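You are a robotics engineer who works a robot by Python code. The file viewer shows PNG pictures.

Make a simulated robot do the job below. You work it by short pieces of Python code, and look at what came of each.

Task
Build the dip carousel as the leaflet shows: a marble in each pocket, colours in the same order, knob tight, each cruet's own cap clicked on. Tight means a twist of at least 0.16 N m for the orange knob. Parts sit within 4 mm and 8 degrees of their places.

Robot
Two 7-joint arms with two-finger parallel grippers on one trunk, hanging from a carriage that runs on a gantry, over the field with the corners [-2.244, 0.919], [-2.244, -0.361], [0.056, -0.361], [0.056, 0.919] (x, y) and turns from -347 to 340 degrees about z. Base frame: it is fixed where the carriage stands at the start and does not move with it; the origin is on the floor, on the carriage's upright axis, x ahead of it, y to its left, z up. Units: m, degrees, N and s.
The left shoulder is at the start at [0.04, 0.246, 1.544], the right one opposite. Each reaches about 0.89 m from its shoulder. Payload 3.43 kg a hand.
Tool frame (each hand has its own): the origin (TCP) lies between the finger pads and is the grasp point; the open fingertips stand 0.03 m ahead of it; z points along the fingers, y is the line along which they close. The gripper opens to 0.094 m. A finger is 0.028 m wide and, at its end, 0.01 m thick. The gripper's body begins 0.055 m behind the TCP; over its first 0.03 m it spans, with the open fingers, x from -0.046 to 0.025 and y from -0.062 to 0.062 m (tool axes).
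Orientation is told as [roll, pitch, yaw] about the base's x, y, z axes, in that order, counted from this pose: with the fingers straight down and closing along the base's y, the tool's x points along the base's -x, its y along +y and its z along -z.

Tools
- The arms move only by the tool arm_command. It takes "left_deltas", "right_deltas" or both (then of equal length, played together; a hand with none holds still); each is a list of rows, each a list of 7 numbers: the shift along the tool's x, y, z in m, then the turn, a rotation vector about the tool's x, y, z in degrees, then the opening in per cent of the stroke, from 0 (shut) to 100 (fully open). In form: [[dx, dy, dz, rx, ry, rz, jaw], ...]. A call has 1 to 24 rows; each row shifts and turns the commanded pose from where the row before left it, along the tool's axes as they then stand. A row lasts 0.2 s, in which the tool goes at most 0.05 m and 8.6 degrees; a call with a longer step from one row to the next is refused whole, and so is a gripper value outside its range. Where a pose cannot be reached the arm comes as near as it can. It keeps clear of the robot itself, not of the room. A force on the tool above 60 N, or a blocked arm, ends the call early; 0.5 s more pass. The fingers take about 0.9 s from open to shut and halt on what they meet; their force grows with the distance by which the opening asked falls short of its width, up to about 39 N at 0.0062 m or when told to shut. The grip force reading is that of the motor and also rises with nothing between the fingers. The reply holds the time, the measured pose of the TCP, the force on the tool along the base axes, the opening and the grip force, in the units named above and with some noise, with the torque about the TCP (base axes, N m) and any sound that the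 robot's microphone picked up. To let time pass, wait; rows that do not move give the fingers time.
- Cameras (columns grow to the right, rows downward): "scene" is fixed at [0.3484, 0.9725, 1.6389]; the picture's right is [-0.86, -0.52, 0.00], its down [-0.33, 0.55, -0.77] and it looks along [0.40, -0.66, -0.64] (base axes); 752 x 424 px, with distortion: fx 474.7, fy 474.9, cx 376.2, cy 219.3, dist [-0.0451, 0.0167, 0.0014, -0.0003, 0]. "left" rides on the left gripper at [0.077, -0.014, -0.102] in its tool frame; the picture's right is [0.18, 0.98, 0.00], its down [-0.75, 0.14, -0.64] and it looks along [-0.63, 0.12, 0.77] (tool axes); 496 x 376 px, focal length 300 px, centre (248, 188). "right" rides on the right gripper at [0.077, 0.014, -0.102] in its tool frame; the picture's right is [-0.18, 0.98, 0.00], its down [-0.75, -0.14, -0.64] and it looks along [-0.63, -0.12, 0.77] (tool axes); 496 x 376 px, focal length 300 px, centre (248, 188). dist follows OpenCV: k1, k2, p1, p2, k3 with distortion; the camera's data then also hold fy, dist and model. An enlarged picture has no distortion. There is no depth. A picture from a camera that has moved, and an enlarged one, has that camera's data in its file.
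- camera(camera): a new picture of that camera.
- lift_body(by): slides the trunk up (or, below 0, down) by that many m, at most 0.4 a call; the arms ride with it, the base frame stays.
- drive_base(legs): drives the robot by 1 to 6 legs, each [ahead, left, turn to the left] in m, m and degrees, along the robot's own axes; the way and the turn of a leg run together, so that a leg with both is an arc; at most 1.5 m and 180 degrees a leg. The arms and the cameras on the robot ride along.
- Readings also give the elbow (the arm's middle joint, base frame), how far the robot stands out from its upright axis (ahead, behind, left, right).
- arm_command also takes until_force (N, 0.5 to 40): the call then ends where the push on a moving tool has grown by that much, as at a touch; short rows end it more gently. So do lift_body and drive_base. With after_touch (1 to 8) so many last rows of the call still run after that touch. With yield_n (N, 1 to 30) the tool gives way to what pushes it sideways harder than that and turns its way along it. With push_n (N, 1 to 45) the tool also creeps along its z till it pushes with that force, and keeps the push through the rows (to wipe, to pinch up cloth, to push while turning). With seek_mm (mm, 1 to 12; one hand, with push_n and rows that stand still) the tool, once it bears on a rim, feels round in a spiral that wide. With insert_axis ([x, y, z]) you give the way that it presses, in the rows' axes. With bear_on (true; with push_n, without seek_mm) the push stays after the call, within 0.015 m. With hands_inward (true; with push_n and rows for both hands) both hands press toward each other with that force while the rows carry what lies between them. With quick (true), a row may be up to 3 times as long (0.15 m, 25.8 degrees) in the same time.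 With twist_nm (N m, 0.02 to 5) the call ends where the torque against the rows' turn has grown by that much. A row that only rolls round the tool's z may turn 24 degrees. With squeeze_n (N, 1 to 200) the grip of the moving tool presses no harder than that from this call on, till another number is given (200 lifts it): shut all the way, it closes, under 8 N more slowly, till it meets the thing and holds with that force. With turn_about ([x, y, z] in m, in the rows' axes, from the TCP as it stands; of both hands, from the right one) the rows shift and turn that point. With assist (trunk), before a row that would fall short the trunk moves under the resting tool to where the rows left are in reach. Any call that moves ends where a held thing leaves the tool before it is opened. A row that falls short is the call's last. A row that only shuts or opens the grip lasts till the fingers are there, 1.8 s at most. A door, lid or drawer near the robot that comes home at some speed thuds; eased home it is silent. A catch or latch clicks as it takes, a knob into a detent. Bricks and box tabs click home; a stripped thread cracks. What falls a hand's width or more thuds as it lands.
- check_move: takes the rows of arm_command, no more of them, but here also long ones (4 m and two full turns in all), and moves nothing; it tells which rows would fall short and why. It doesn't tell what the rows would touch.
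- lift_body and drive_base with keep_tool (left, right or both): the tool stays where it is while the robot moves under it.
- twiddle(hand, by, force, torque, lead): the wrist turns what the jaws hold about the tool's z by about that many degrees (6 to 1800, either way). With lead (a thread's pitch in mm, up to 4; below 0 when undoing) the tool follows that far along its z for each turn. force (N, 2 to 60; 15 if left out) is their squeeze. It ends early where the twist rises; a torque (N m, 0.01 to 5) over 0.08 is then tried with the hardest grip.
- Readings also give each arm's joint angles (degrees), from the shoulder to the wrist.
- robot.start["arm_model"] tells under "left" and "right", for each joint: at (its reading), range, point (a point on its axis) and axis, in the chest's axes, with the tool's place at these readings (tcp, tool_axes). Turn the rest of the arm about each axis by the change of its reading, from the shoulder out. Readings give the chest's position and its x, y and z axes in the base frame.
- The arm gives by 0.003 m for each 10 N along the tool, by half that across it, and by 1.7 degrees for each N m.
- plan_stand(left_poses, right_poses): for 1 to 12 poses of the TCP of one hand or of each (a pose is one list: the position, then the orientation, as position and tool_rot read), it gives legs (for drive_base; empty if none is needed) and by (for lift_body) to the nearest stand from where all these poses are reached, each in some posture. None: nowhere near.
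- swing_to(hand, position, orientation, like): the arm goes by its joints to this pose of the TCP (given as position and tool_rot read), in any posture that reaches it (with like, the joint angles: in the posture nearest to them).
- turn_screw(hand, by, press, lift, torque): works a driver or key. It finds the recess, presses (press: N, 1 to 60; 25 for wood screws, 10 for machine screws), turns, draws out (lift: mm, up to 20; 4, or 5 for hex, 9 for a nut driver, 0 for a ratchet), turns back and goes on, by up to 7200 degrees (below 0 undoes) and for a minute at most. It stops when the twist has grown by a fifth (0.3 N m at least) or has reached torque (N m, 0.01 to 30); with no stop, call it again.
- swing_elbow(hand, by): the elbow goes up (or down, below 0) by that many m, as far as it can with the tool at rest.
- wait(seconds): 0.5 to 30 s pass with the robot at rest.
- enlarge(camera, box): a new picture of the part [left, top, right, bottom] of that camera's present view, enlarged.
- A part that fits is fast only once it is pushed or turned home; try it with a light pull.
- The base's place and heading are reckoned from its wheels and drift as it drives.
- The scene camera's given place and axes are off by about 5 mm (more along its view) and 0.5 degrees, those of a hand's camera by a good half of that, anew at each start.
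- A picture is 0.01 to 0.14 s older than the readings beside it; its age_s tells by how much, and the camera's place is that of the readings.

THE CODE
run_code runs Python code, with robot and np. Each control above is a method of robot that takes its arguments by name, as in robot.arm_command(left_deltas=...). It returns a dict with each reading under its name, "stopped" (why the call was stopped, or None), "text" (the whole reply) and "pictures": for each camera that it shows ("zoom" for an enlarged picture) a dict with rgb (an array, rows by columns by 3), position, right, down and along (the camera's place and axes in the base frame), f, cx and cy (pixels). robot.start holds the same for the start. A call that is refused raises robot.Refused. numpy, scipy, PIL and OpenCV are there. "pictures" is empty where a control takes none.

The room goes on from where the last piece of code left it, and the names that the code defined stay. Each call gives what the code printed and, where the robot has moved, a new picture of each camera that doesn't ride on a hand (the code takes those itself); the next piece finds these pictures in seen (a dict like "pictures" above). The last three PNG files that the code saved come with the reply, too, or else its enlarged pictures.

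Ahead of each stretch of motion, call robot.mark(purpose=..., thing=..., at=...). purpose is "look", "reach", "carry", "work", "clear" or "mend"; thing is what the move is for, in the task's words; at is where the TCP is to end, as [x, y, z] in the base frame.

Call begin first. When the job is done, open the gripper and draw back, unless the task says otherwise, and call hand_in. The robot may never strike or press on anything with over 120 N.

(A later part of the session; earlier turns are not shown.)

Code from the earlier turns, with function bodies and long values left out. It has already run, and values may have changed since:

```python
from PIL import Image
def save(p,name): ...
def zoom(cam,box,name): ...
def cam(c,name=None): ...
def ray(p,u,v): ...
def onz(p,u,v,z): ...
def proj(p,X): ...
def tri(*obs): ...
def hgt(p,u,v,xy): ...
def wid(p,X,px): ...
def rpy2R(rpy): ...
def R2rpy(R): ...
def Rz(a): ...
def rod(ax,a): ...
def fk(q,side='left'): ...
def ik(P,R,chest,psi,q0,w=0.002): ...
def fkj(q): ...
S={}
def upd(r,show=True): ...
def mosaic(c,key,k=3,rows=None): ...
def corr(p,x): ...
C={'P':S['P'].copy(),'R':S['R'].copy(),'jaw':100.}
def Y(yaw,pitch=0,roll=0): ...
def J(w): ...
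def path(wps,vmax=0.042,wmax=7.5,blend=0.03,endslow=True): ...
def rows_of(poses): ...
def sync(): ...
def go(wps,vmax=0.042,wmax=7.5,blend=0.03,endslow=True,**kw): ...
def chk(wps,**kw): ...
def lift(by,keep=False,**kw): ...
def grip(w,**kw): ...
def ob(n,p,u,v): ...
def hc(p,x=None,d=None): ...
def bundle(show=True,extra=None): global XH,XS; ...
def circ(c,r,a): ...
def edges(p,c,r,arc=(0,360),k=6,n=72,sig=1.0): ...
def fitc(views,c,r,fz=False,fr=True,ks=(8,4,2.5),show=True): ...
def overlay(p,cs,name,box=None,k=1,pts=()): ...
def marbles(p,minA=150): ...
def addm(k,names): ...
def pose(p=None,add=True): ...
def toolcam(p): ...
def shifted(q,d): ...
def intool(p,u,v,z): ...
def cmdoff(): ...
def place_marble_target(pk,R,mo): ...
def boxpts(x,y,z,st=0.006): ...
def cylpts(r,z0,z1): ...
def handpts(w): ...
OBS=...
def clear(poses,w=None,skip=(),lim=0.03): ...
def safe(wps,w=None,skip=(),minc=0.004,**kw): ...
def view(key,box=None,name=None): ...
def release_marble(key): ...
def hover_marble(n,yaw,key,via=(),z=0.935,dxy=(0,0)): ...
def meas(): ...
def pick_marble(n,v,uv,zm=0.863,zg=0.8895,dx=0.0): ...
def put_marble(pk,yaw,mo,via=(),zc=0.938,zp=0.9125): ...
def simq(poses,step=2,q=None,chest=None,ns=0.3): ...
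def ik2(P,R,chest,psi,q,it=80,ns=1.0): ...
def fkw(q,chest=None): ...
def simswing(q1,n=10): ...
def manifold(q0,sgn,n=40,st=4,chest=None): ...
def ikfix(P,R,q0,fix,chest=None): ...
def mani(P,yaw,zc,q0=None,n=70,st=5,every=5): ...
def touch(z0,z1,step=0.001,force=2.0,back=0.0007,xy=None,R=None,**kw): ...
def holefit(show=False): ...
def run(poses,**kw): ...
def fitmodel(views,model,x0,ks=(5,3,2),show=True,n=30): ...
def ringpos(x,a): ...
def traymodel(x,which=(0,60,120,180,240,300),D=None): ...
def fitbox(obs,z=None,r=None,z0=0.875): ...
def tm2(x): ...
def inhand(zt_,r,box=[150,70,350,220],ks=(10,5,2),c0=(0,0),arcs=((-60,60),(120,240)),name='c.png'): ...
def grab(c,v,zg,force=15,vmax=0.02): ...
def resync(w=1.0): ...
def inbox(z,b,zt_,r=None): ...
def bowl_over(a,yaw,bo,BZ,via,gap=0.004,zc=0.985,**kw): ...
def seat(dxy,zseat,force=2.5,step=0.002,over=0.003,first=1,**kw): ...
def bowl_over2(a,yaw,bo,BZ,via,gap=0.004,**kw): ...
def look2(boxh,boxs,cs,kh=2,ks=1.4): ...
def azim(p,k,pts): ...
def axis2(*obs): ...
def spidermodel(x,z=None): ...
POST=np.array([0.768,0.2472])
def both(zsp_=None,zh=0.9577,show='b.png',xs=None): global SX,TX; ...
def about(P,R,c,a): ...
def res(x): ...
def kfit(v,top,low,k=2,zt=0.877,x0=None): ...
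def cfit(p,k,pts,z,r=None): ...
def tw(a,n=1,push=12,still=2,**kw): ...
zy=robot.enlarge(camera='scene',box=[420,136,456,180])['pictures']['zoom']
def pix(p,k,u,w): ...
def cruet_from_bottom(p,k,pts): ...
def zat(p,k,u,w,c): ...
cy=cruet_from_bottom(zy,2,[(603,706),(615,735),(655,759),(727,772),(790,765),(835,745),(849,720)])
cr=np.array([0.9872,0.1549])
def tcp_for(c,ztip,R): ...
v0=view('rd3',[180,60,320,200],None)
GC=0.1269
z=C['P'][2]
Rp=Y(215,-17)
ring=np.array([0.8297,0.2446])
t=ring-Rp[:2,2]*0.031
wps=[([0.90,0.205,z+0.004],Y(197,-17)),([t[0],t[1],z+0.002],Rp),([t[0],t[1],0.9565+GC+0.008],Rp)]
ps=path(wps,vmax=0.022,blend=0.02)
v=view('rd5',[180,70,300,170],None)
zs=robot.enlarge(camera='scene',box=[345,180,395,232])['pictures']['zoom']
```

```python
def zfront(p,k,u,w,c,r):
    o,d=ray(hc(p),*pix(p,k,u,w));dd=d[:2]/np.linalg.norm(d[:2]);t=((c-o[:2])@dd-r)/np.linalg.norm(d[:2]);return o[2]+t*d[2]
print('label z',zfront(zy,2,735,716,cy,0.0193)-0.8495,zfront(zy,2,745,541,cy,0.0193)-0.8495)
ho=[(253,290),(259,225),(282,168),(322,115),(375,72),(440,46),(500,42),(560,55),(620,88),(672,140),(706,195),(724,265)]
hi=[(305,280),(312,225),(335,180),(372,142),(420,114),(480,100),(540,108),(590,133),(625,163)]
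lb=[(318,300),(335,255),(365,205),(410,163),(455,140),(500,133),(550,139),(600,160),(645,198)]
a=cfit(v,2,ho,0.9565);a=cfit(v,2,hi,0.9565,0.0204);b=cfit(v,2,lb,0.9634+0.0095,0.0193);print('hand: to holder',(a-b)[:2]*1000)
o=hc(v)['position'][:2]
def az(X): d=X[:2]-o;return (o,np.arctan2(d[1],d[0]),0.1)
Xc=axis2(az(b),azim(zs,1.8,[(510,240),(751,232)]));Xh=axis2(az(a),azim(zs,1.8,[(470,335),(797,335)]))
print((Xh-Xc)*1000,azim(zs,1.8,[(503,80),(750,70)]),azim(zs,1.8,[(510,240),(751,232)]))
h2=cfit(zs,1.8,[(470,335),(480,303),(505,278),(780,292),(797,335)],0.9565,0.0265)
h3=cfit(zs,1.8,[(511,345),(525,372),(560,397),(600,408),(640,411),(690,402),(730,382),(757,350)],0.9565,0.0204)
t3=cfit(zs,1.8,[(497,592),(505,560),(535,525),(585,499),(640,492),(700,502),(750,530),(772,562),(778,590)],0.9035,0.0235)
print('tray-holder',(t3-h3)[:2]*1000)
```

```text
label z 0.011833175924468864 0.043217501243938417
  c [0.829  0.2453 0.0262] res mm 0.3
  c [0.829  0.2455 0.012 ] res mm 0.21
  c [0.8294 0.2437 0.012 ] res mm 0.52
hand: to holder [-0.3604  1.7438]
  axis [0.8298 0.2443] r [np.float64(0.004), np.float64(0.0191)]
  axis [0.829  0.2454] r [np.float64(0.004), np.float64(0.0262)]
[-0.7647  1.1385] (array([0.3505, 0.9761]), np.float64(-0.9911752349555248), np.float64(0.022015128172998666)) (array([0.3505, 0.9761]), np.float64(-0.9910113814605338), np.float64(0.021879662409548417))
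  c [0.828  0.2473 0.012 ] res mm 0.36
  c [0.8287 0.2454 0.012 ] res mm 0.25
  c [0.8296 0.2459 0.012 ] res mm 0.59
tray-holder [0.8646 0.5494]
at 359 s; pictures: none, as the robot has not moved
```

```python
P0=C['P'].copy();xy=P0[:2]+[-0.0005,0.0012]
r=run([(np.r_[xy,P0[2]-0.001],C['R'],0),(np.r_[xy,P0[2]-0.002],C['R'],0)])
v=view('rd5',[180,70,300,170],None);print(v['tP']);overlay(v,[],'a.png',k=2)
zs=robot.enlarge(camera='scene',box=[345,180,395,232])['pictures']['zoom'];overlay(zs,[],'b.png',k=1.8)
```

```text
t 360.0 stop None P [0.8221 0.2403 1.0897] rot [0.0, 16.8, -145.3] F [-0.2, -0.6, -2.1] T [-0.01, 0.0, -0.02] w 0.0162 gf 23.3 q [ 20.9 109.8 -71.2  89.9 -41.4   1.7   1.5] elb [0.576, 0.297, 1.5376] chest [0.0489 0.0629 1.4531] {}
   rows 2 err mm [ 0.3 -0.3  0.3] deg [-0.11  0.16 -0.3 ]  ["left joints allow a turn about the tool's z of: [220.0, -180.0]"]
[0.8218 0.2416 1.0897]
at 360 s; pictures: scene, a.png, b.png
```

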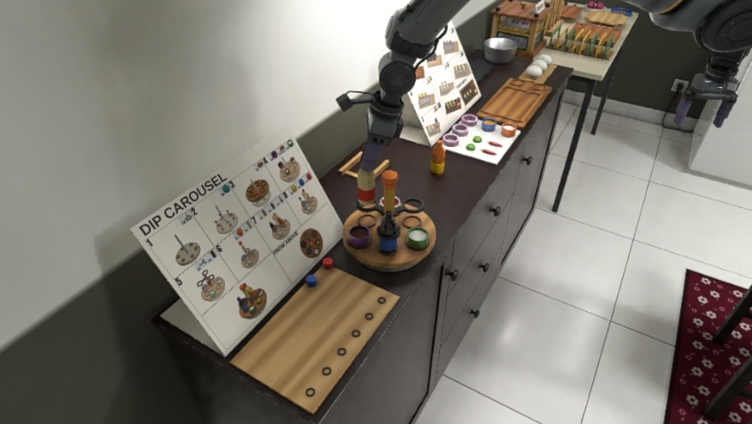

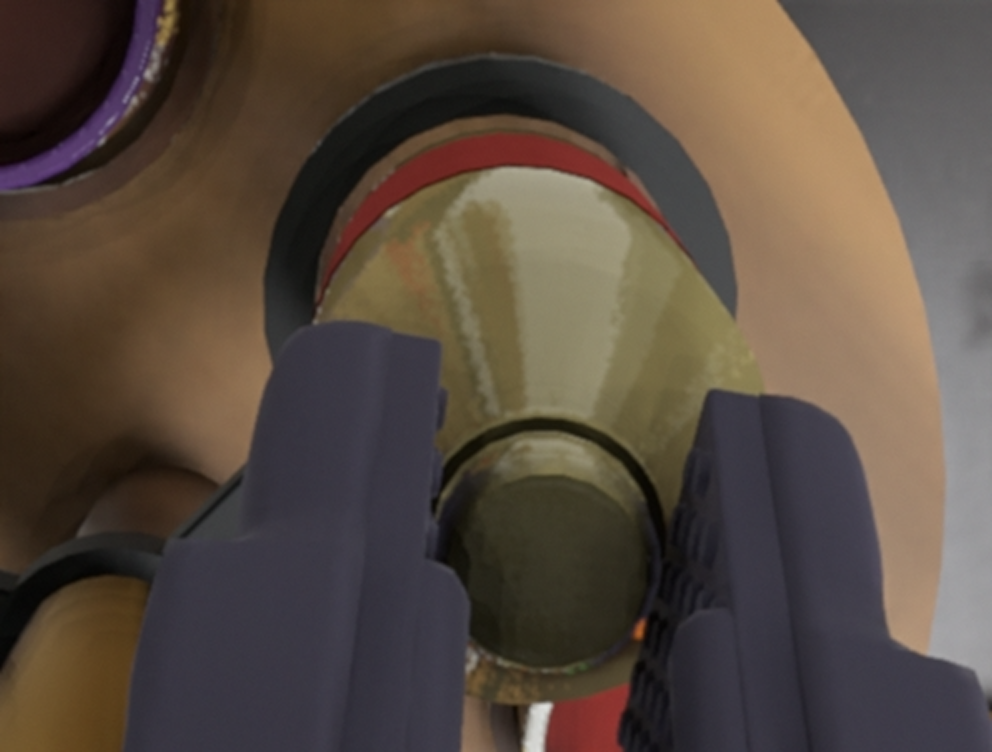

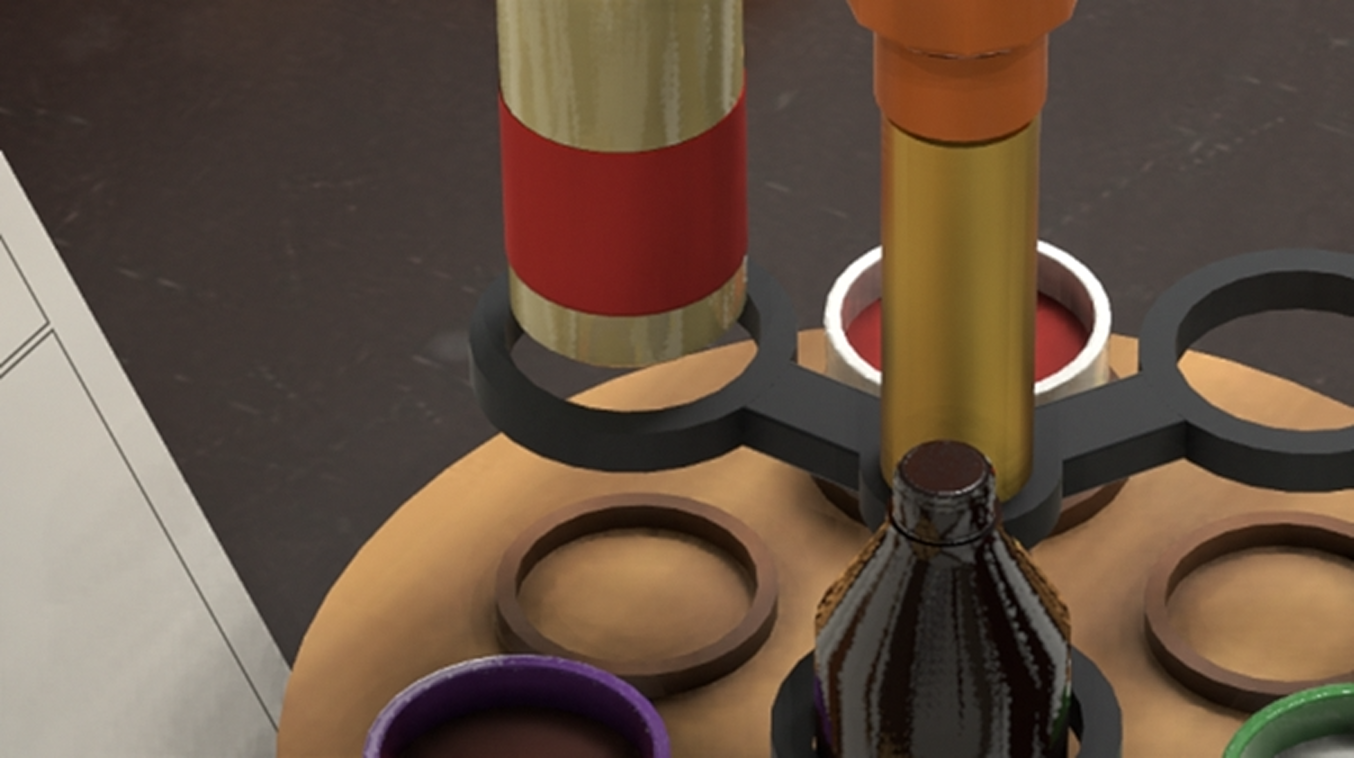

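```python
r=lift(-0.054,until_force=3)
v=view('rd6',[180,60,300,170],None);print(v['tP']);overlay(v,[],'a.png',k=2)
zs=robot.enlarge(camera='scene',box=[345,180,395,232])['pictures']['zoom'];overlay(zs,[],'b.png',k=1.8)
```

```text
t 364.1 stop None P [0.8226 0.2399 1.0353] rot [0.0, 16.8, -145.3] F [0.2, 0.3, -1.9] T [0.0, -0.01, -0.02] w 0.0162 gf 22.7 q [ 20.7 109.7 -71.2  89.8 -41.2   1.7   1.5] elb [0.5701, 0.2944, 1.4844] chest [0.0474 0.064  1.4016] {}
   err mm [ 0.8 -0.7 -0.1]
[0.8225 0.241  1.0352]
at 364 s; pictures: scene, a.png, b.png
```

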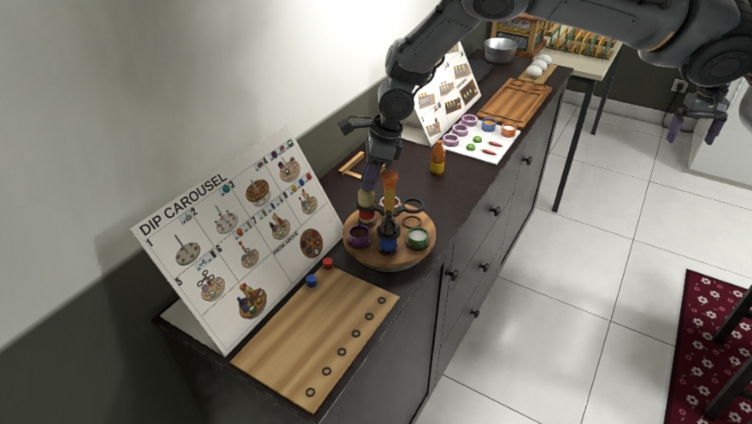

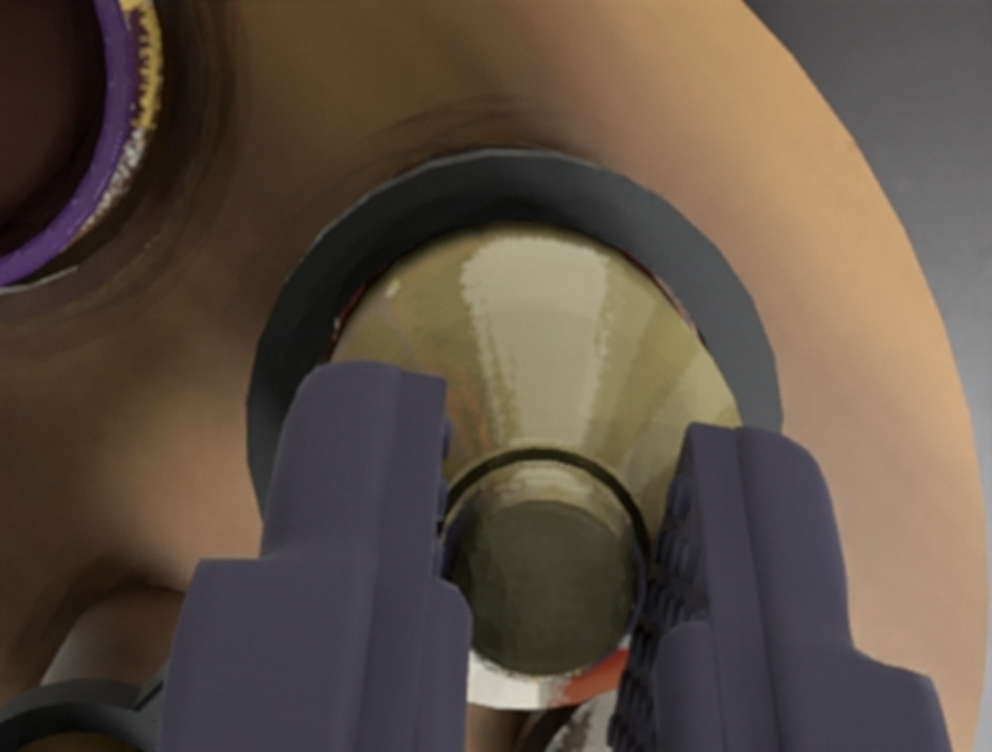

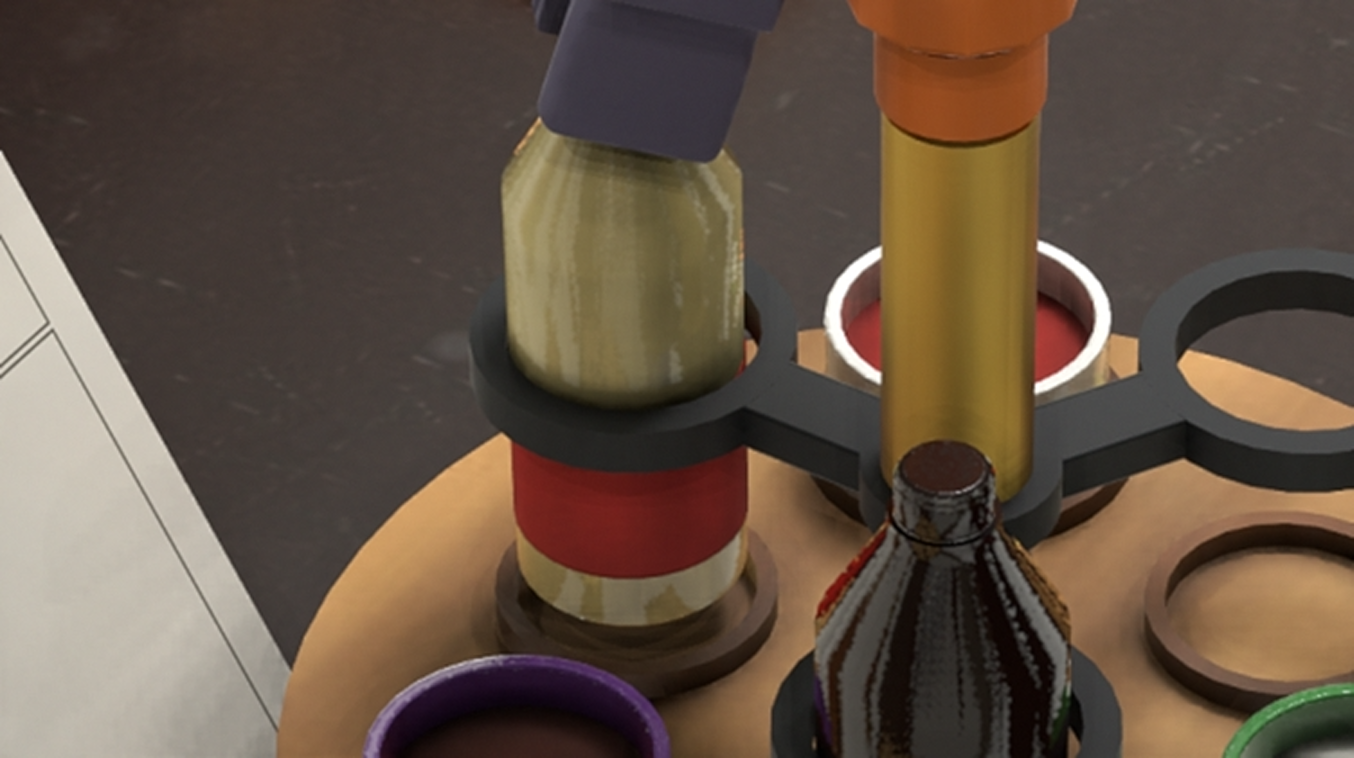

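```python
P0=C['P'].copy();xy=P0[:2]+[-0.0006,-0.0003]
r=run([(np.r_[xy,P0[2]-dz],C['R'],0) for dz in (0.001,0.003,0.005,0.007,0.0085,0.010,0.0115,0.013,0.0145)],until_force=3)
print(meas(),0.899+GC)
zs=robot.enlarge(camera='scene',box=[345,180,395,232])['pictures']['zoom'];overlay(zs,[],'b.png',k=1.8)
```

```text
t 366.4 stop stopped in row 9 (left hand): the force on the tool changed by as much as was asked; the commanded pose now lies on the row's line, as far along as the tool got P [0.8221 0.2391 1.025 ] rot [0.0, 16.9, -145.3] F [-0.3, 0.1, -0.2] T [0.01, 0.01, 0.0] w 0.0162 gf 22.9 q [ 20.4 108.4 -71.6  89.1 -40.5   1.1   1.6] elb [0.5788, 0.2929, 1.4803] chest [0.0476 0.064  1.4016] {}
    ["left joints allow a turn about the tool's z of: [220.0, -180.0]"]
[0.8216 0.2396 1.0254] 1.0259
at 366 s; pictures: scene, b.png
```

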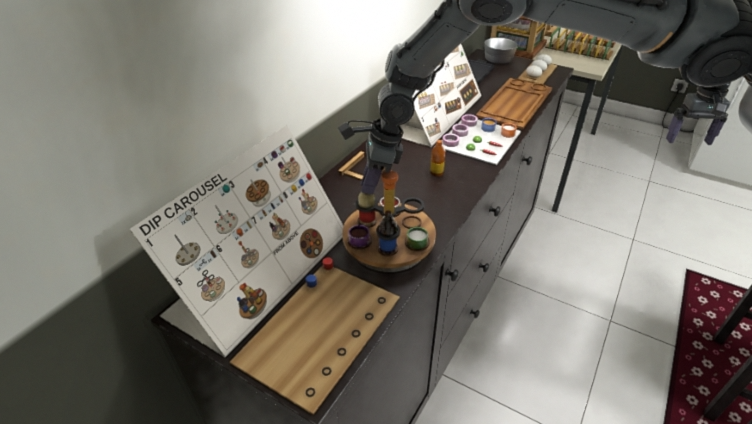

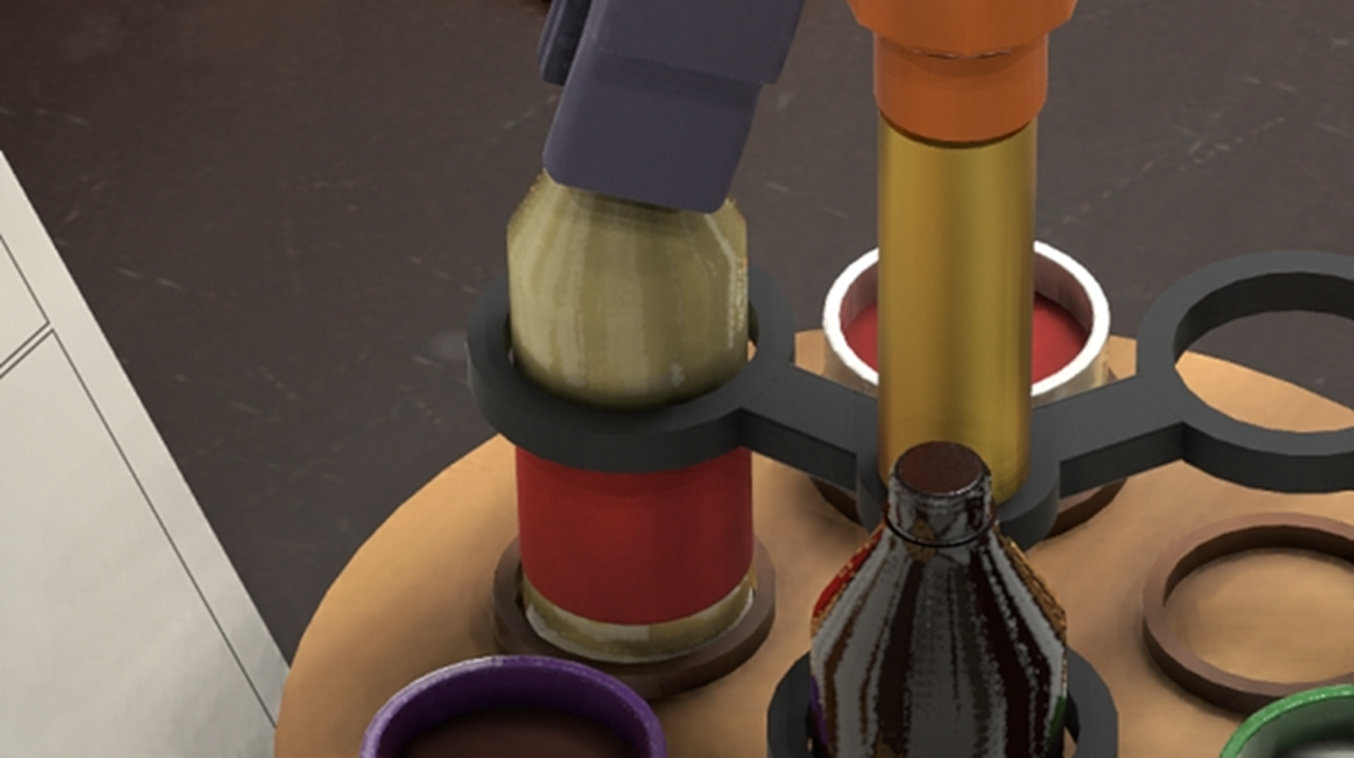

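```python
for w in (0.016,0.022,0.026,0.033): print(w,clear([(meas(),S['R'],J(w))],w))
zs=robot.enlarge(camera='scene',box=[355,150,410,200])['pictures']['zoom']
m=meas();X=handpts(0.016)['fingers']@S['R'].T+m
overlay(zs,[(np.r_[POST[:2],1.056],0.018)],'b.png',k=1.6,pts=[m+S['R']@[sx,sy,sz] for sx in (-0.016,0.016) for sy in (-0.008,-0.024) for sz in (0,-0.03,-0.055)])
v=view('rd7',None,None);overlay(v,[(np.r_[POST[:2],1.056],0.018)],'a.png',k=0.7)
```

```text
clear {'post/body': (0.0285, 0), 'knob/body': (0.0135, 0), 'knob/box': (0.018, 0), 'post/fingers': (0.0156, 0), 'sleeve/fingers': (0.0128, 0), 'knob/fingers': (0.0012, 0)}
0.016 0.0012
clear {'post/body': (0.0285, 0), 'knob/body': (0.0135, 0), 'knob/box': (0.018, 0), 'post/fingers': (0.014, 0), 'sleeve/fingers': (0.0115, 0), 'knob/fingers': (-0.0007, 0)}
0.022 -0.0007
clear {'post/body': (0.0285, 0), 'knob/body': (0.0135, 0), 'knob/box': (0.018, 0), 'post/fingers': (0.0131, 0), 'sleeve/fingers': (0.0108, 0), 'knob/fingers': (-0.0017, 0)}
0.026 -0.0017
clear {'post/body': (0.0285, 0), 'knob/body': (0.0135, 0), 'knob/box': (0.018, 0), 'post/fingers': (0.012, 0), 'sleeve/fingers': (0.0099, 0), 'knob/fingers': (-0.003, 0)}
0.033 -0.003
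at 366 s; pictures: b.png, a.png
```

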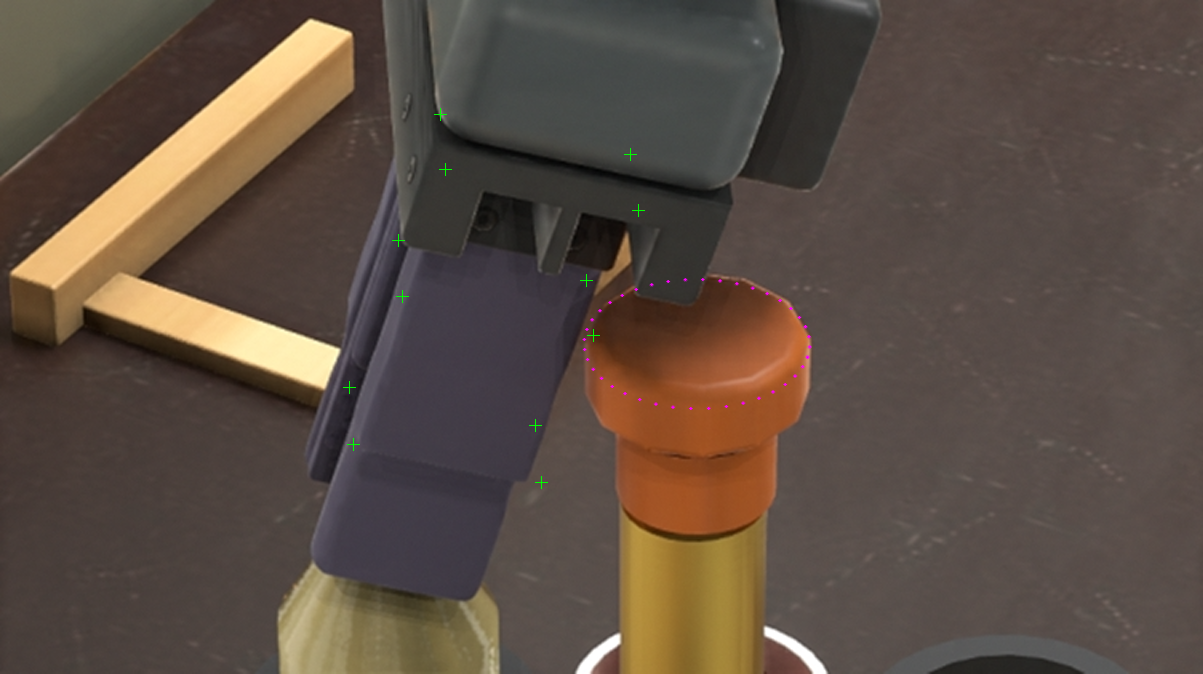

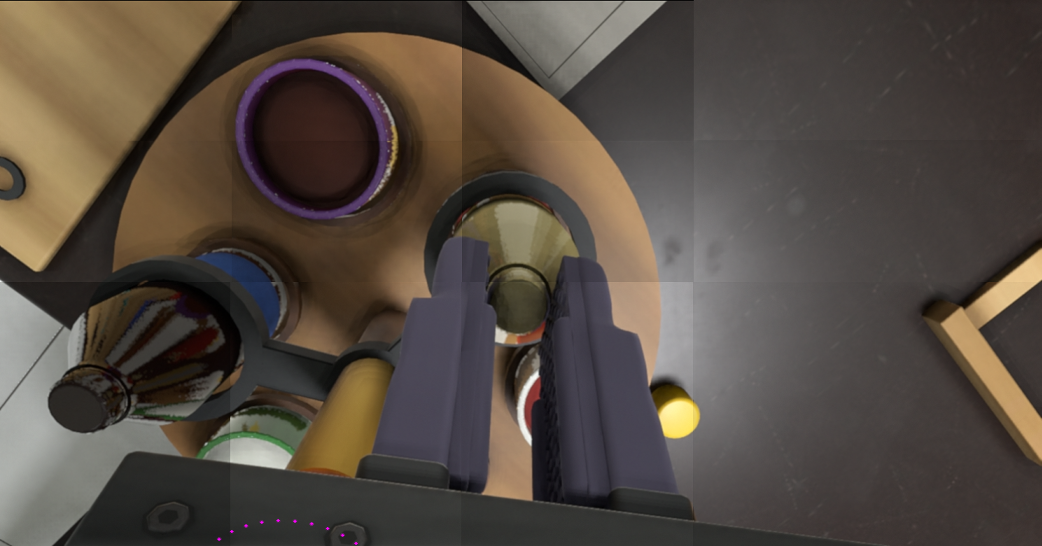

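```python
ps_=cam('scene');print([onz(hc(ps_),u,w,0.8495).round(3) for u,w in ((432,146),(480,95),(443,152),(497,164))])
OBS['rcr']=(0.8296,0.2452,0.0195,0.986);OBS['rcrn']=(0.8296,0.2452,0.0085,1.007)
u=np.array([np.cos(np.radians(35)),np.sin(np.radians(35)),0]);P0=C['P'].copy();Rp=C['R'].copy()
cy=np.array([0.8031,-0.091])
C['jaw']=J(0.0215)
wps=[(P0+0.008*u+[0,0,0.008],Rp),(P0+0.016*u+[0,0,0.04],Rp,J(0.03)),([0.85,0.15,1.08],Y(212,-10),J(0.034)),([0.808,-0.06,1.06],Y(205)),([cy[0],cy[1],1.03],Y(205)),([cy[0],cy[1],1.012],Y(205))]
ps=path(wps,vmax=0.04,blend=0.025);simq(ps);print(robot.check_move(left_deltas=rows_of(ps))['text']);clear(ps)
print([(p-P0).round(4) for p,_,_ in ps[:3]],[round(j*0.00094,4) for _,_,j in ps[:3]])
C['jaw']=0
```

```text
[array([ 0.881, -0.219,  0.85 ]), array([ 0.887, -0.635,  0.85 ]), array([ 0.836, -0.204,  0.85 ]), array([ 0.669, -0.224,  0.85 ])]
0 [0.829 0.246 1.041] [ 20. 110. -71.  88. -42.   3.   1.] 0.0 0.0 elb [0.57 0.3  1.49] j5 [0.762 0.199 1.297]
2 [0.843 0.191 1.074] [ 19. 107. -57.  84. -54.   7.  -3.] 0.0 0.0 elb [0.58 0.29 1.48] j5 [0.786 0.153 1.333]
4 [0.843 0.114 1.077] [ 16.  97. -37.  77. -69.   3.  -9.] 0.0 0.0 elb [0.6  0.27 1.43] j5 [0.807 0.092 1.341]
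6 [0.827 0.037 1.069] [ 36.  83. -40.  71. -84.  -9. -13.] 0.0 0.0 elb [0.61 0.23 1.36] j5 [0.818 0.035 1.337]
8 [ 0.812 -0.039  1.062] [ 66.  74. -70.  65. -84.  -5. -11.] 0.0 0.0 elb [0.62 0.17 1.36] j5 [ 0.814 -0.037  1.33 ]
10 [ 0.803 -0.091  1.024] [ 67.  65. -74.  57. -80.  -5. -11.] 0.0 0.0 elb [0.62 0.12 1.34] j5 [ 0.809 -0.087  1.292]
11 [ 0.803 -0.091  1.012] [ 66.  65. -75.  56. -78.  -4. -12.] 0.0 0.0 elb [0.62 0.12 1.34] j5 [ 0.808 -0.088  1.28 ]
every row is in reach
clear {'knob/body': (0.0214, 0), 'knob/box': (0.0249, 0), 'post/fingers': (0.0199, 0), 'sleeve/fingers': (0.0177, 0), 'knob/fingers': (0.0045, 0), 'rcr/fingers': (0.0134, 0), 'rcrn/fingers': (0.0026, 0), 'ycrn/fingers': (0.0253, 11)}
[array([0.0083, 0.0058, 0.0163]), array([ 0.0163, -0.0108,  0.043 ]), array([ 0.0223, -0.0491,  0.0488])] [0.0237, 0.0308, 0.0323]
at 366 s; pictures: scene
```

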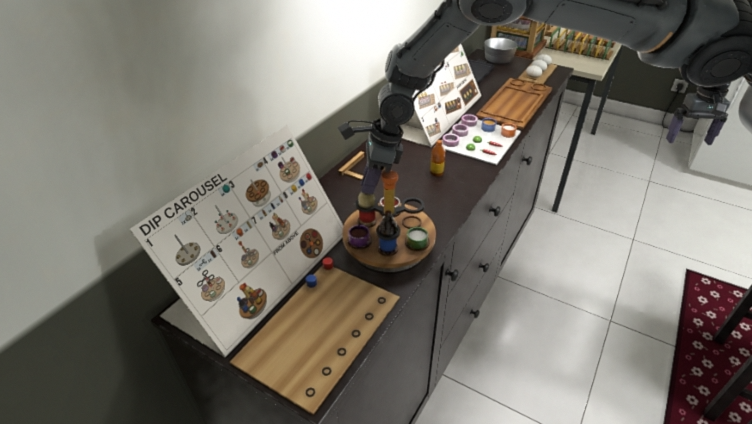

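```python
robot.mark(purpose='clear',thing='red-label cruet',at=[0.832,0.246,1.10])
r=grip(0.0212)
r=run([(P0+0.003*u+[0,0,0.003],Rp,J(0.0212)),(P0+0.008*u+[0,0,0.011],Rp,J(0.0212)),(P0+0.011*u+[0,0,0.022],Rp,J(0.0212))])
lift(0.05)
robot.mark(purpose='reach',thing='yellow-label cruet',at=[0.8031,-0.091,0.977])
wps=[([0.848,0.16,1.095],Y(212,-10),J(0.034)),([0.808,-0.06,1.06],Y(205)),([cy[0],cy[1],1.03],Y(205)),([cy[0],cy[1],1.010],Y(205))]
simq(path(wps,vmax=0.04,blend=0.025))
r=safe(wps,vmax=0.04,blend=0.025)
v=view('yl1',[180,70,320,190],None);print(v['tP'],v['tR'].round(3))
overlay(v,[(np.r_[cy,0.9565],0.007),(np.r_[cy,0.927],0.019)],'a.png',k=2)
zs=robot.enlarge(camera='scene',box=[420,120,460,160])['pictures']['zoom'];overlay(zs,[(np.r_[cy,0.9565],0.007)],'b.png',k=1.4,pts=[meas()+S['R']@[sx*0.014,sy*0.017,0.031] for sx in(-1,1) for sy in (-1,1)])
```

```text
t 367.1 stop None P [0.8221 0.2391 1.0249] rot [0.0, 16.9, -145.3] F [0.6, -0.2, -0.3] T [0.01, -0.01, 0.02] w 0.0212 gf 0.1 q [ 20.4 108.4 -71.5  89.1 -40.5   1.1   1.6] elb [0.5769, 0.2928, 1.4789] chest [0.0476 0.064  1.4016] {}
   rows 1 err mm [ 0.9 -1.2 -0.1] deg [-0.06  0.08 -0.3 ] [-0.32, 0.1, 0.13] ["left joints allow a turn about the tool's z of: [220.0, -180.0]"]
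t 368.0 stop None P [0.8315 0.2449 1.0482] rot [0.0, 16.9, -145.3] F [-0.4, -0.1, -0.2] T [0.0, -0.02, 0.03] w 0.0212 gf 0.0 q [ 20.5 110.6 -70.3  88.6 -41.9   3.4   0.4] elb [0.574, 0.2976, 1.4928] chest [0.0478 0.0641 1.4016] {}
   rows 3 err mm [ 1.3 -1.7  1.2] deg [-0.06  0.08 -0.3 ]  ["left joints allow a turn about the tool's z of: [220.0, -180.0]"]
t 369.2 stop None P [0.8318 0.246  1.0959] rot [-0.1, 16.9, -145.3] F [0.2, 0.7, 0.0] T [0.0, 0.0, 0.0] w 0.0212 gf 0.0 q [ 20.8 110.3 -70.6  88.4 -42.    3.3   0.3] elb [0.5735, 0.2959, 1.5424] chest [0.049  0.0643 1.4521] {}
   err mm [ 1.6 -0.6 -1.1]
0 [0.834 0.227 1.097] [ 21. 109. -67.  87. -45.   4.  -0.] 0.0 0.0 elb [0.58 0.29 1.53] j5 [0.771 0.184 1.353]
2 [0.845 0.15  1.093] [ 19.  98. -51.  78. -60.   5.  -7.] 0.0 0.0 elb [0.6  0.27 1.48] j5 [0.803 0.123 1.356]
4 [0.832 0.073 1.081] [ 24.  86. -39.  72. -73.  -5. -12.] 0.0 0.0 elb [0.61 0.25 1.42] j5 [0.813 0.063 1.348]
6 [ 0.818 -0.003  1.069] [ 37.  74. -39.  64. -83. -14. -16.] 0.0 0.0 elb [0.61 0.19 1.37] j5 [0.822 0.004 1.336]
8 [ 0.806 -0.075  1.045] [ 51.  63. -51.  53. -82. -15. -18.] 0.0 0.0 elb [0.61 0.13 1.36] j5 [ 0.82  -0.061  1.311]
10 [ 0.803 -0.091  1.01 ] [ 52.  59. -55.  47. -77. -14. -20.] 0.0 0.0 elb [0.61 0.11 1.34] j5 [ 0.817 -0.077  1.276]
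clear {'ycrn/fingers': (0.0234, 10)}
t 371.9 stop None P [ 0.8008 -0.0915  1.0096] rot [-0.1, 0.3, -155.1] F [-0.6, -0.8, 0.0] T [0.02, 0.0, 0.02] w 0.034 gf 0.1 q [ 53.3  59.3 -59.7  47.7 -76.3 -11.7 -18.7] elb [0.6091, 0.1062, 1.3485] chest [0.0479 0.0637 1.4524] {}
   rows 11 err mm [-2.3 -0.5 -0.4] deg [ 0.22 -0.23 -0.1 ]  ["left joints allow a turn about the tool's z of: [170.0, -200.0]"]
[ 0.7999 -0.0914  1.01  ] [[ 0.907  0.421  0.003]
 [ 0.421 -0.907  0.003]
 [ 0.004 -0.001 -1.   ]]
at 372 s; pictures: scene, a.png, b.png
```

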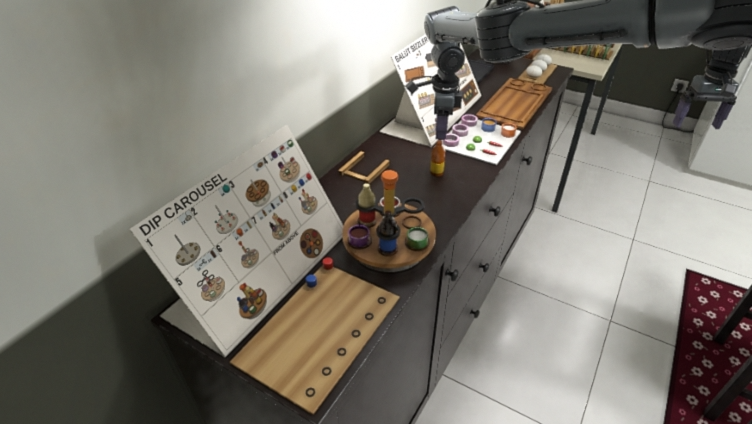

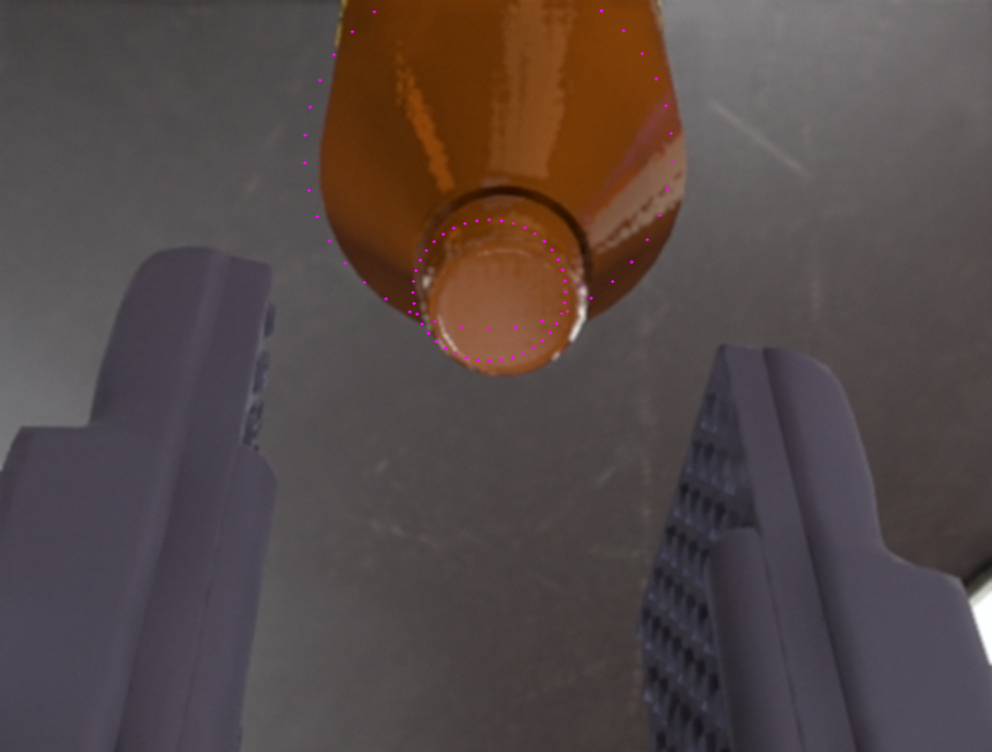

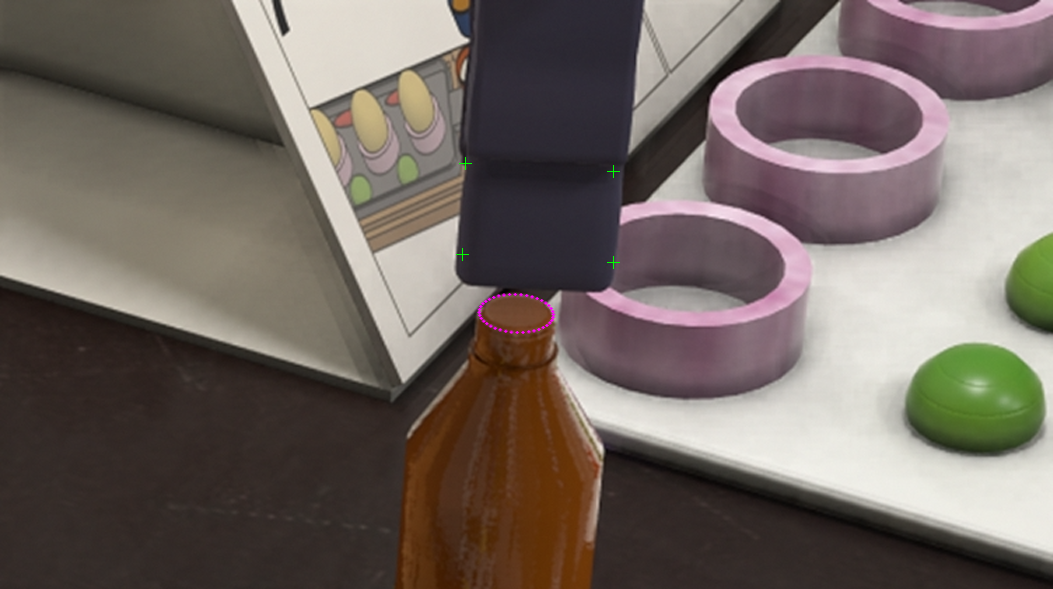

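```python
X=onz(hc(v),*pix(v,2,504,308),0.9565);d=X[:2]-(v['tP']+v['tR']@[0,0,0.025])[:2];print(X,d)
P0=C['P'].copy();xy=P0[:2]+0.75*d
go([([xy[0],xy[1],0.992],),([xy[0],xy[1],0.9775],)],vmax=0.012,blend=0.005)
v=view('yl2',[180,110,320,230],None);print(v['tP'],meas())
overlay(v,[(np.r_[(v['tP']+v['tR']@[0,0,0.025])[:2],0.9565],0.007)],'a.png',k=2)
zs=robot.enlarge(camera='scene',box=[424,130,454,160])['pictures']['zoom'];overlay(zs,[(np.r_[cy,0.9565],0.007)],'b.png',k=1.4,pts=[meas()+S['R']@[sx*0.014,sy*0.017,0.031] for sx in(-1,1) for sy in (-1,1)])
```

```text
[ 0.8026 -0.0931  0.9565] [ 0.0026 -0.0018]
t 373.2 stop None P [ 0.8047 -0.0933  0.9777] rot [-0.1, 0.3, -155.1] F [0.2, -0.1, -0.2] T [-0.02, -0.01, 0.02] w 0.034 gf 0.1 q [ 52.8  55.2 -61.4  39.8 -72.3 -10.6 -23. ] elb [0.6041, 0.0869, 1.338] chest [0.0479 0.0639 1.4524] {}
   rows 4 err mm [-0.4 -1.   0.2] deg [ 0.22 -0.23 -0.1 ]  ["left joints allow a turn about the tool's z of: [180.0, -360.0]"]
[ 0.8041 -0.0917  0.9773] [ 0.8044 -0.0925  0.9775]
at 373 s; pictures: scene, a.png, b.png
```

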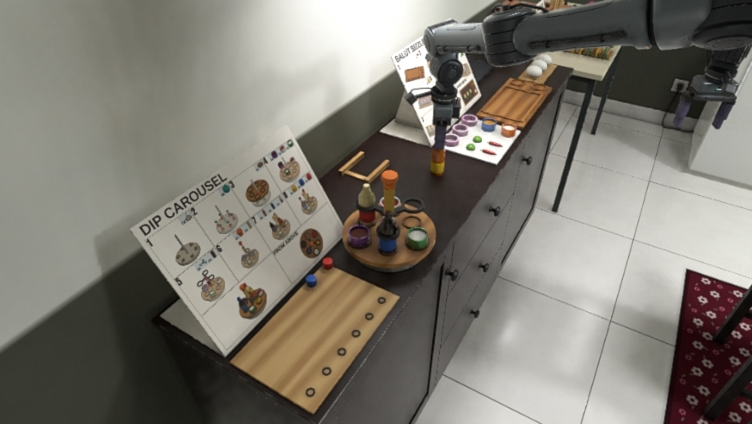

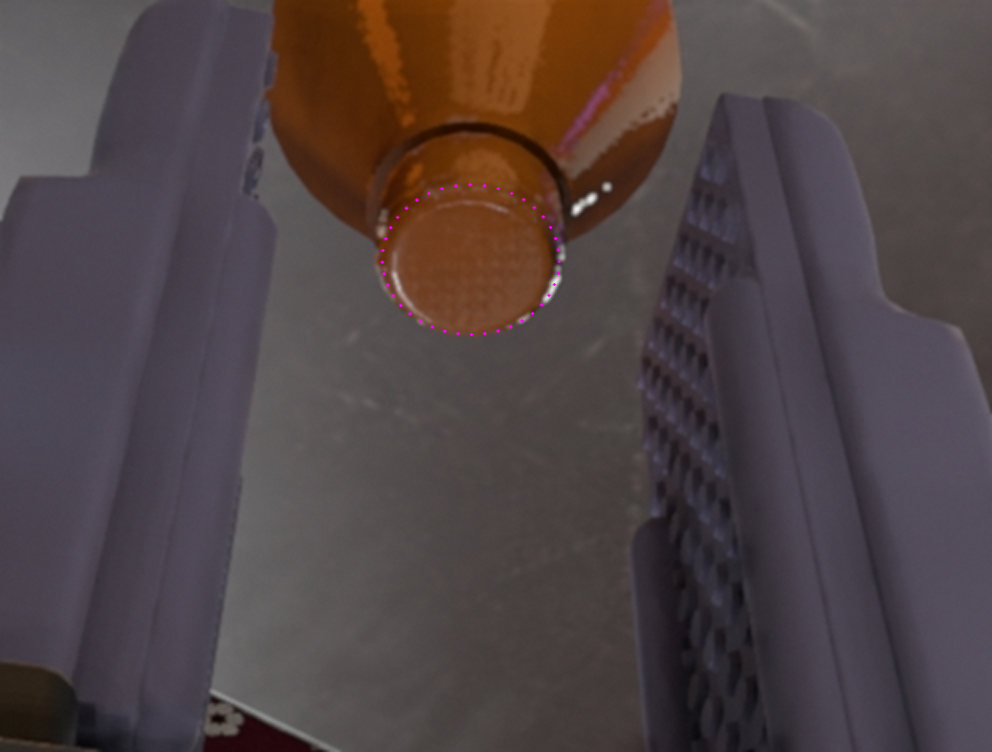

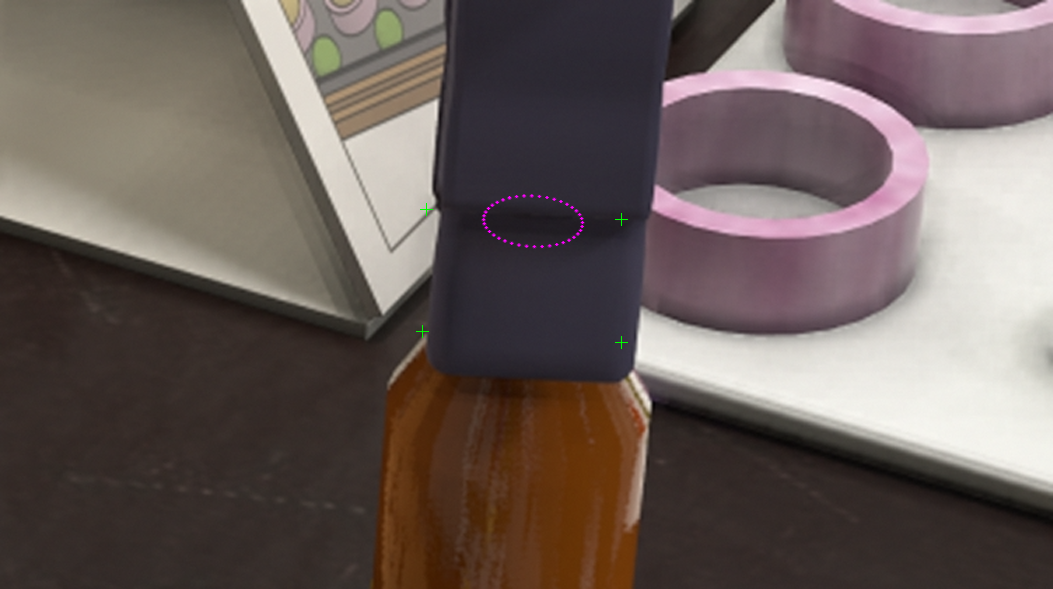

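```python
r=grip(0,squeeze_n=22)
GC=meas()[2]-0.8495;print(GC)
v0=view('yl3',[180,20,320,200],None)
robot.mark(purpose='carry',thing='yellow-label cruet',at=[0.7343,0.1955,1.027])
lift(0.122)
v=view('yl4',[180,20,320,200],None)
Image.fromarray(np.hstack([np.asarray(v0['rgb']),np.asarray(v['rgb'])]).astype('uint8')).save('c.png')
if S['r']['left_gripper_width']>0.014 and S['r']['left_force'][2]<0.3:
    del OBS['ycr'],OBS['ycrn']
    z=C['P'][2];t=np.array([0.7343,0.1955]);Rp=Y(180)
    wps=[([0.755,0.09,z+0.003],Y(188)),([t[0],t[1],z+0.001],Rp),([t[0],t[1],0.9565+GC+0.008],Rp)]
    simq(path(wps,vmax=0.032,blend=0.02))
    r=safe(wps,w=0.016,vmax=0.032,blend=0.02)
    v=view('yl5',[205,15,295,105],None);print(v['tP']);overlay(v,[],'a.png',k=2)
    zs=robot.enlarge(camera='scene',box=[388,182,438,234])['pictures']['zoom'];overlay(zs,[],'b.png',k=1.8)
```

```text
t 374.5 stop None P [ 0.8047 -0.0933  0.9776] rot [-0.2, 0.3, -155.0] F [0.5, 1.1, -1.0] T [0.03, -0.04, 0.0] w 0.0159 gf 19.3 q [ 52.9  55.2 -61.4  39.8 -72.3 -10.6 -23. ] elb [0.6015, 0.0861, 1.3339] chest [0.048  0.0638 1.4524] {}
   rows 1 err mm [-0.4 -1.   0.1] deg [ 0.31 -0.19  0.  ] [0.16, -0.14, 0.21] ["left joints allow a turn about the tool's z of: [180.0, -360.0]"]
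0.127949055060671
t 376.5 stop None P [ 0.8036 -0.0936  1.0979] rot [-0.2, 0.3, -155.0] F [-0.7, -0.6, -0.5] T [-0.04, 0.03, 0.03] w 0.0159 gf 19.4 q [ 53.3  55.3 -62.3  40.  -72.3 -10.1 -22.6] elb [0.6008, 0.0842, 1.455] chest [0.0484 0.0625 1.5734] {}
   err mm [-1.5 -1.3 -1.6]
0 [ 0.801 -0.077  1.1  ] [ 50.  59. -62.  46. -72.  -9. -21.] 0.0 0.0 elb [0.61 0.11 1.46] j5 [ 0.809 -0.068  1.367]
2 [ 0.784 -0.016  1.101] [ 40.  71. -61.  64. -67.  -5. -20.] 0.0 0.0 elb [0.61 0.18 1.48] j5 [ 0.789 -0.012  1.369]
4 [0.767 0.045 1.102] [ 31.  82. -62.  76. -59.  -0. -21.] 0.0 0.0 elb [0.61 0.23 1.52] j5 [0.767 0.045 1.37 ]
6 [0.752 0.107 1.102] [ 24.  91. -66.  85. -48.   4. -23.] 0.0 0.0 elb [0.6  0.26 1.56] j5 [0.746 0.104 1.37 ]
8 [0.739 0.169 1.101] [ 18.  98. -73.  89. -36.   8. -27.] 0.0 0.0 elb [0.59 0.28 1.59] j5 [0.73  0.164 1.368]
10 [0.734 0.196 1.092] [ 16.  99. -76.  89. -30.   9. -29.] 0.0 0.0 elb [0.59 0.28 1.6 ] j5 [0.723 0.189 1.36 ]
clear {'knob/fingers': (0.0214, 10)}
t 379.1 stop None P [0.7335 0.1961 1.0943] rot [0.0, 0.1, 179.8] F [-0.5, -0.6, -2.0] T [-0.03, 0.05, 0.01] w 0.0159 gf 19.2 q [ 13.9  98.9 -74.4  89.2 -29.7   9.2 -28.4] elb [0.5951, 0.2788, 1.5959] chest [0.0485 0.0625 1.5735] {}
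   rows 11 err mm [-0.8  0.6  1.9] deg [-0.  -0.1 -0.2]  ["left joints allow a turn about the tool's z of: [150.0, -200.0]"]
[0.7324 0.196  1.0923]
at 379 s; pictures: scene, c.png, a.png, b.png
```

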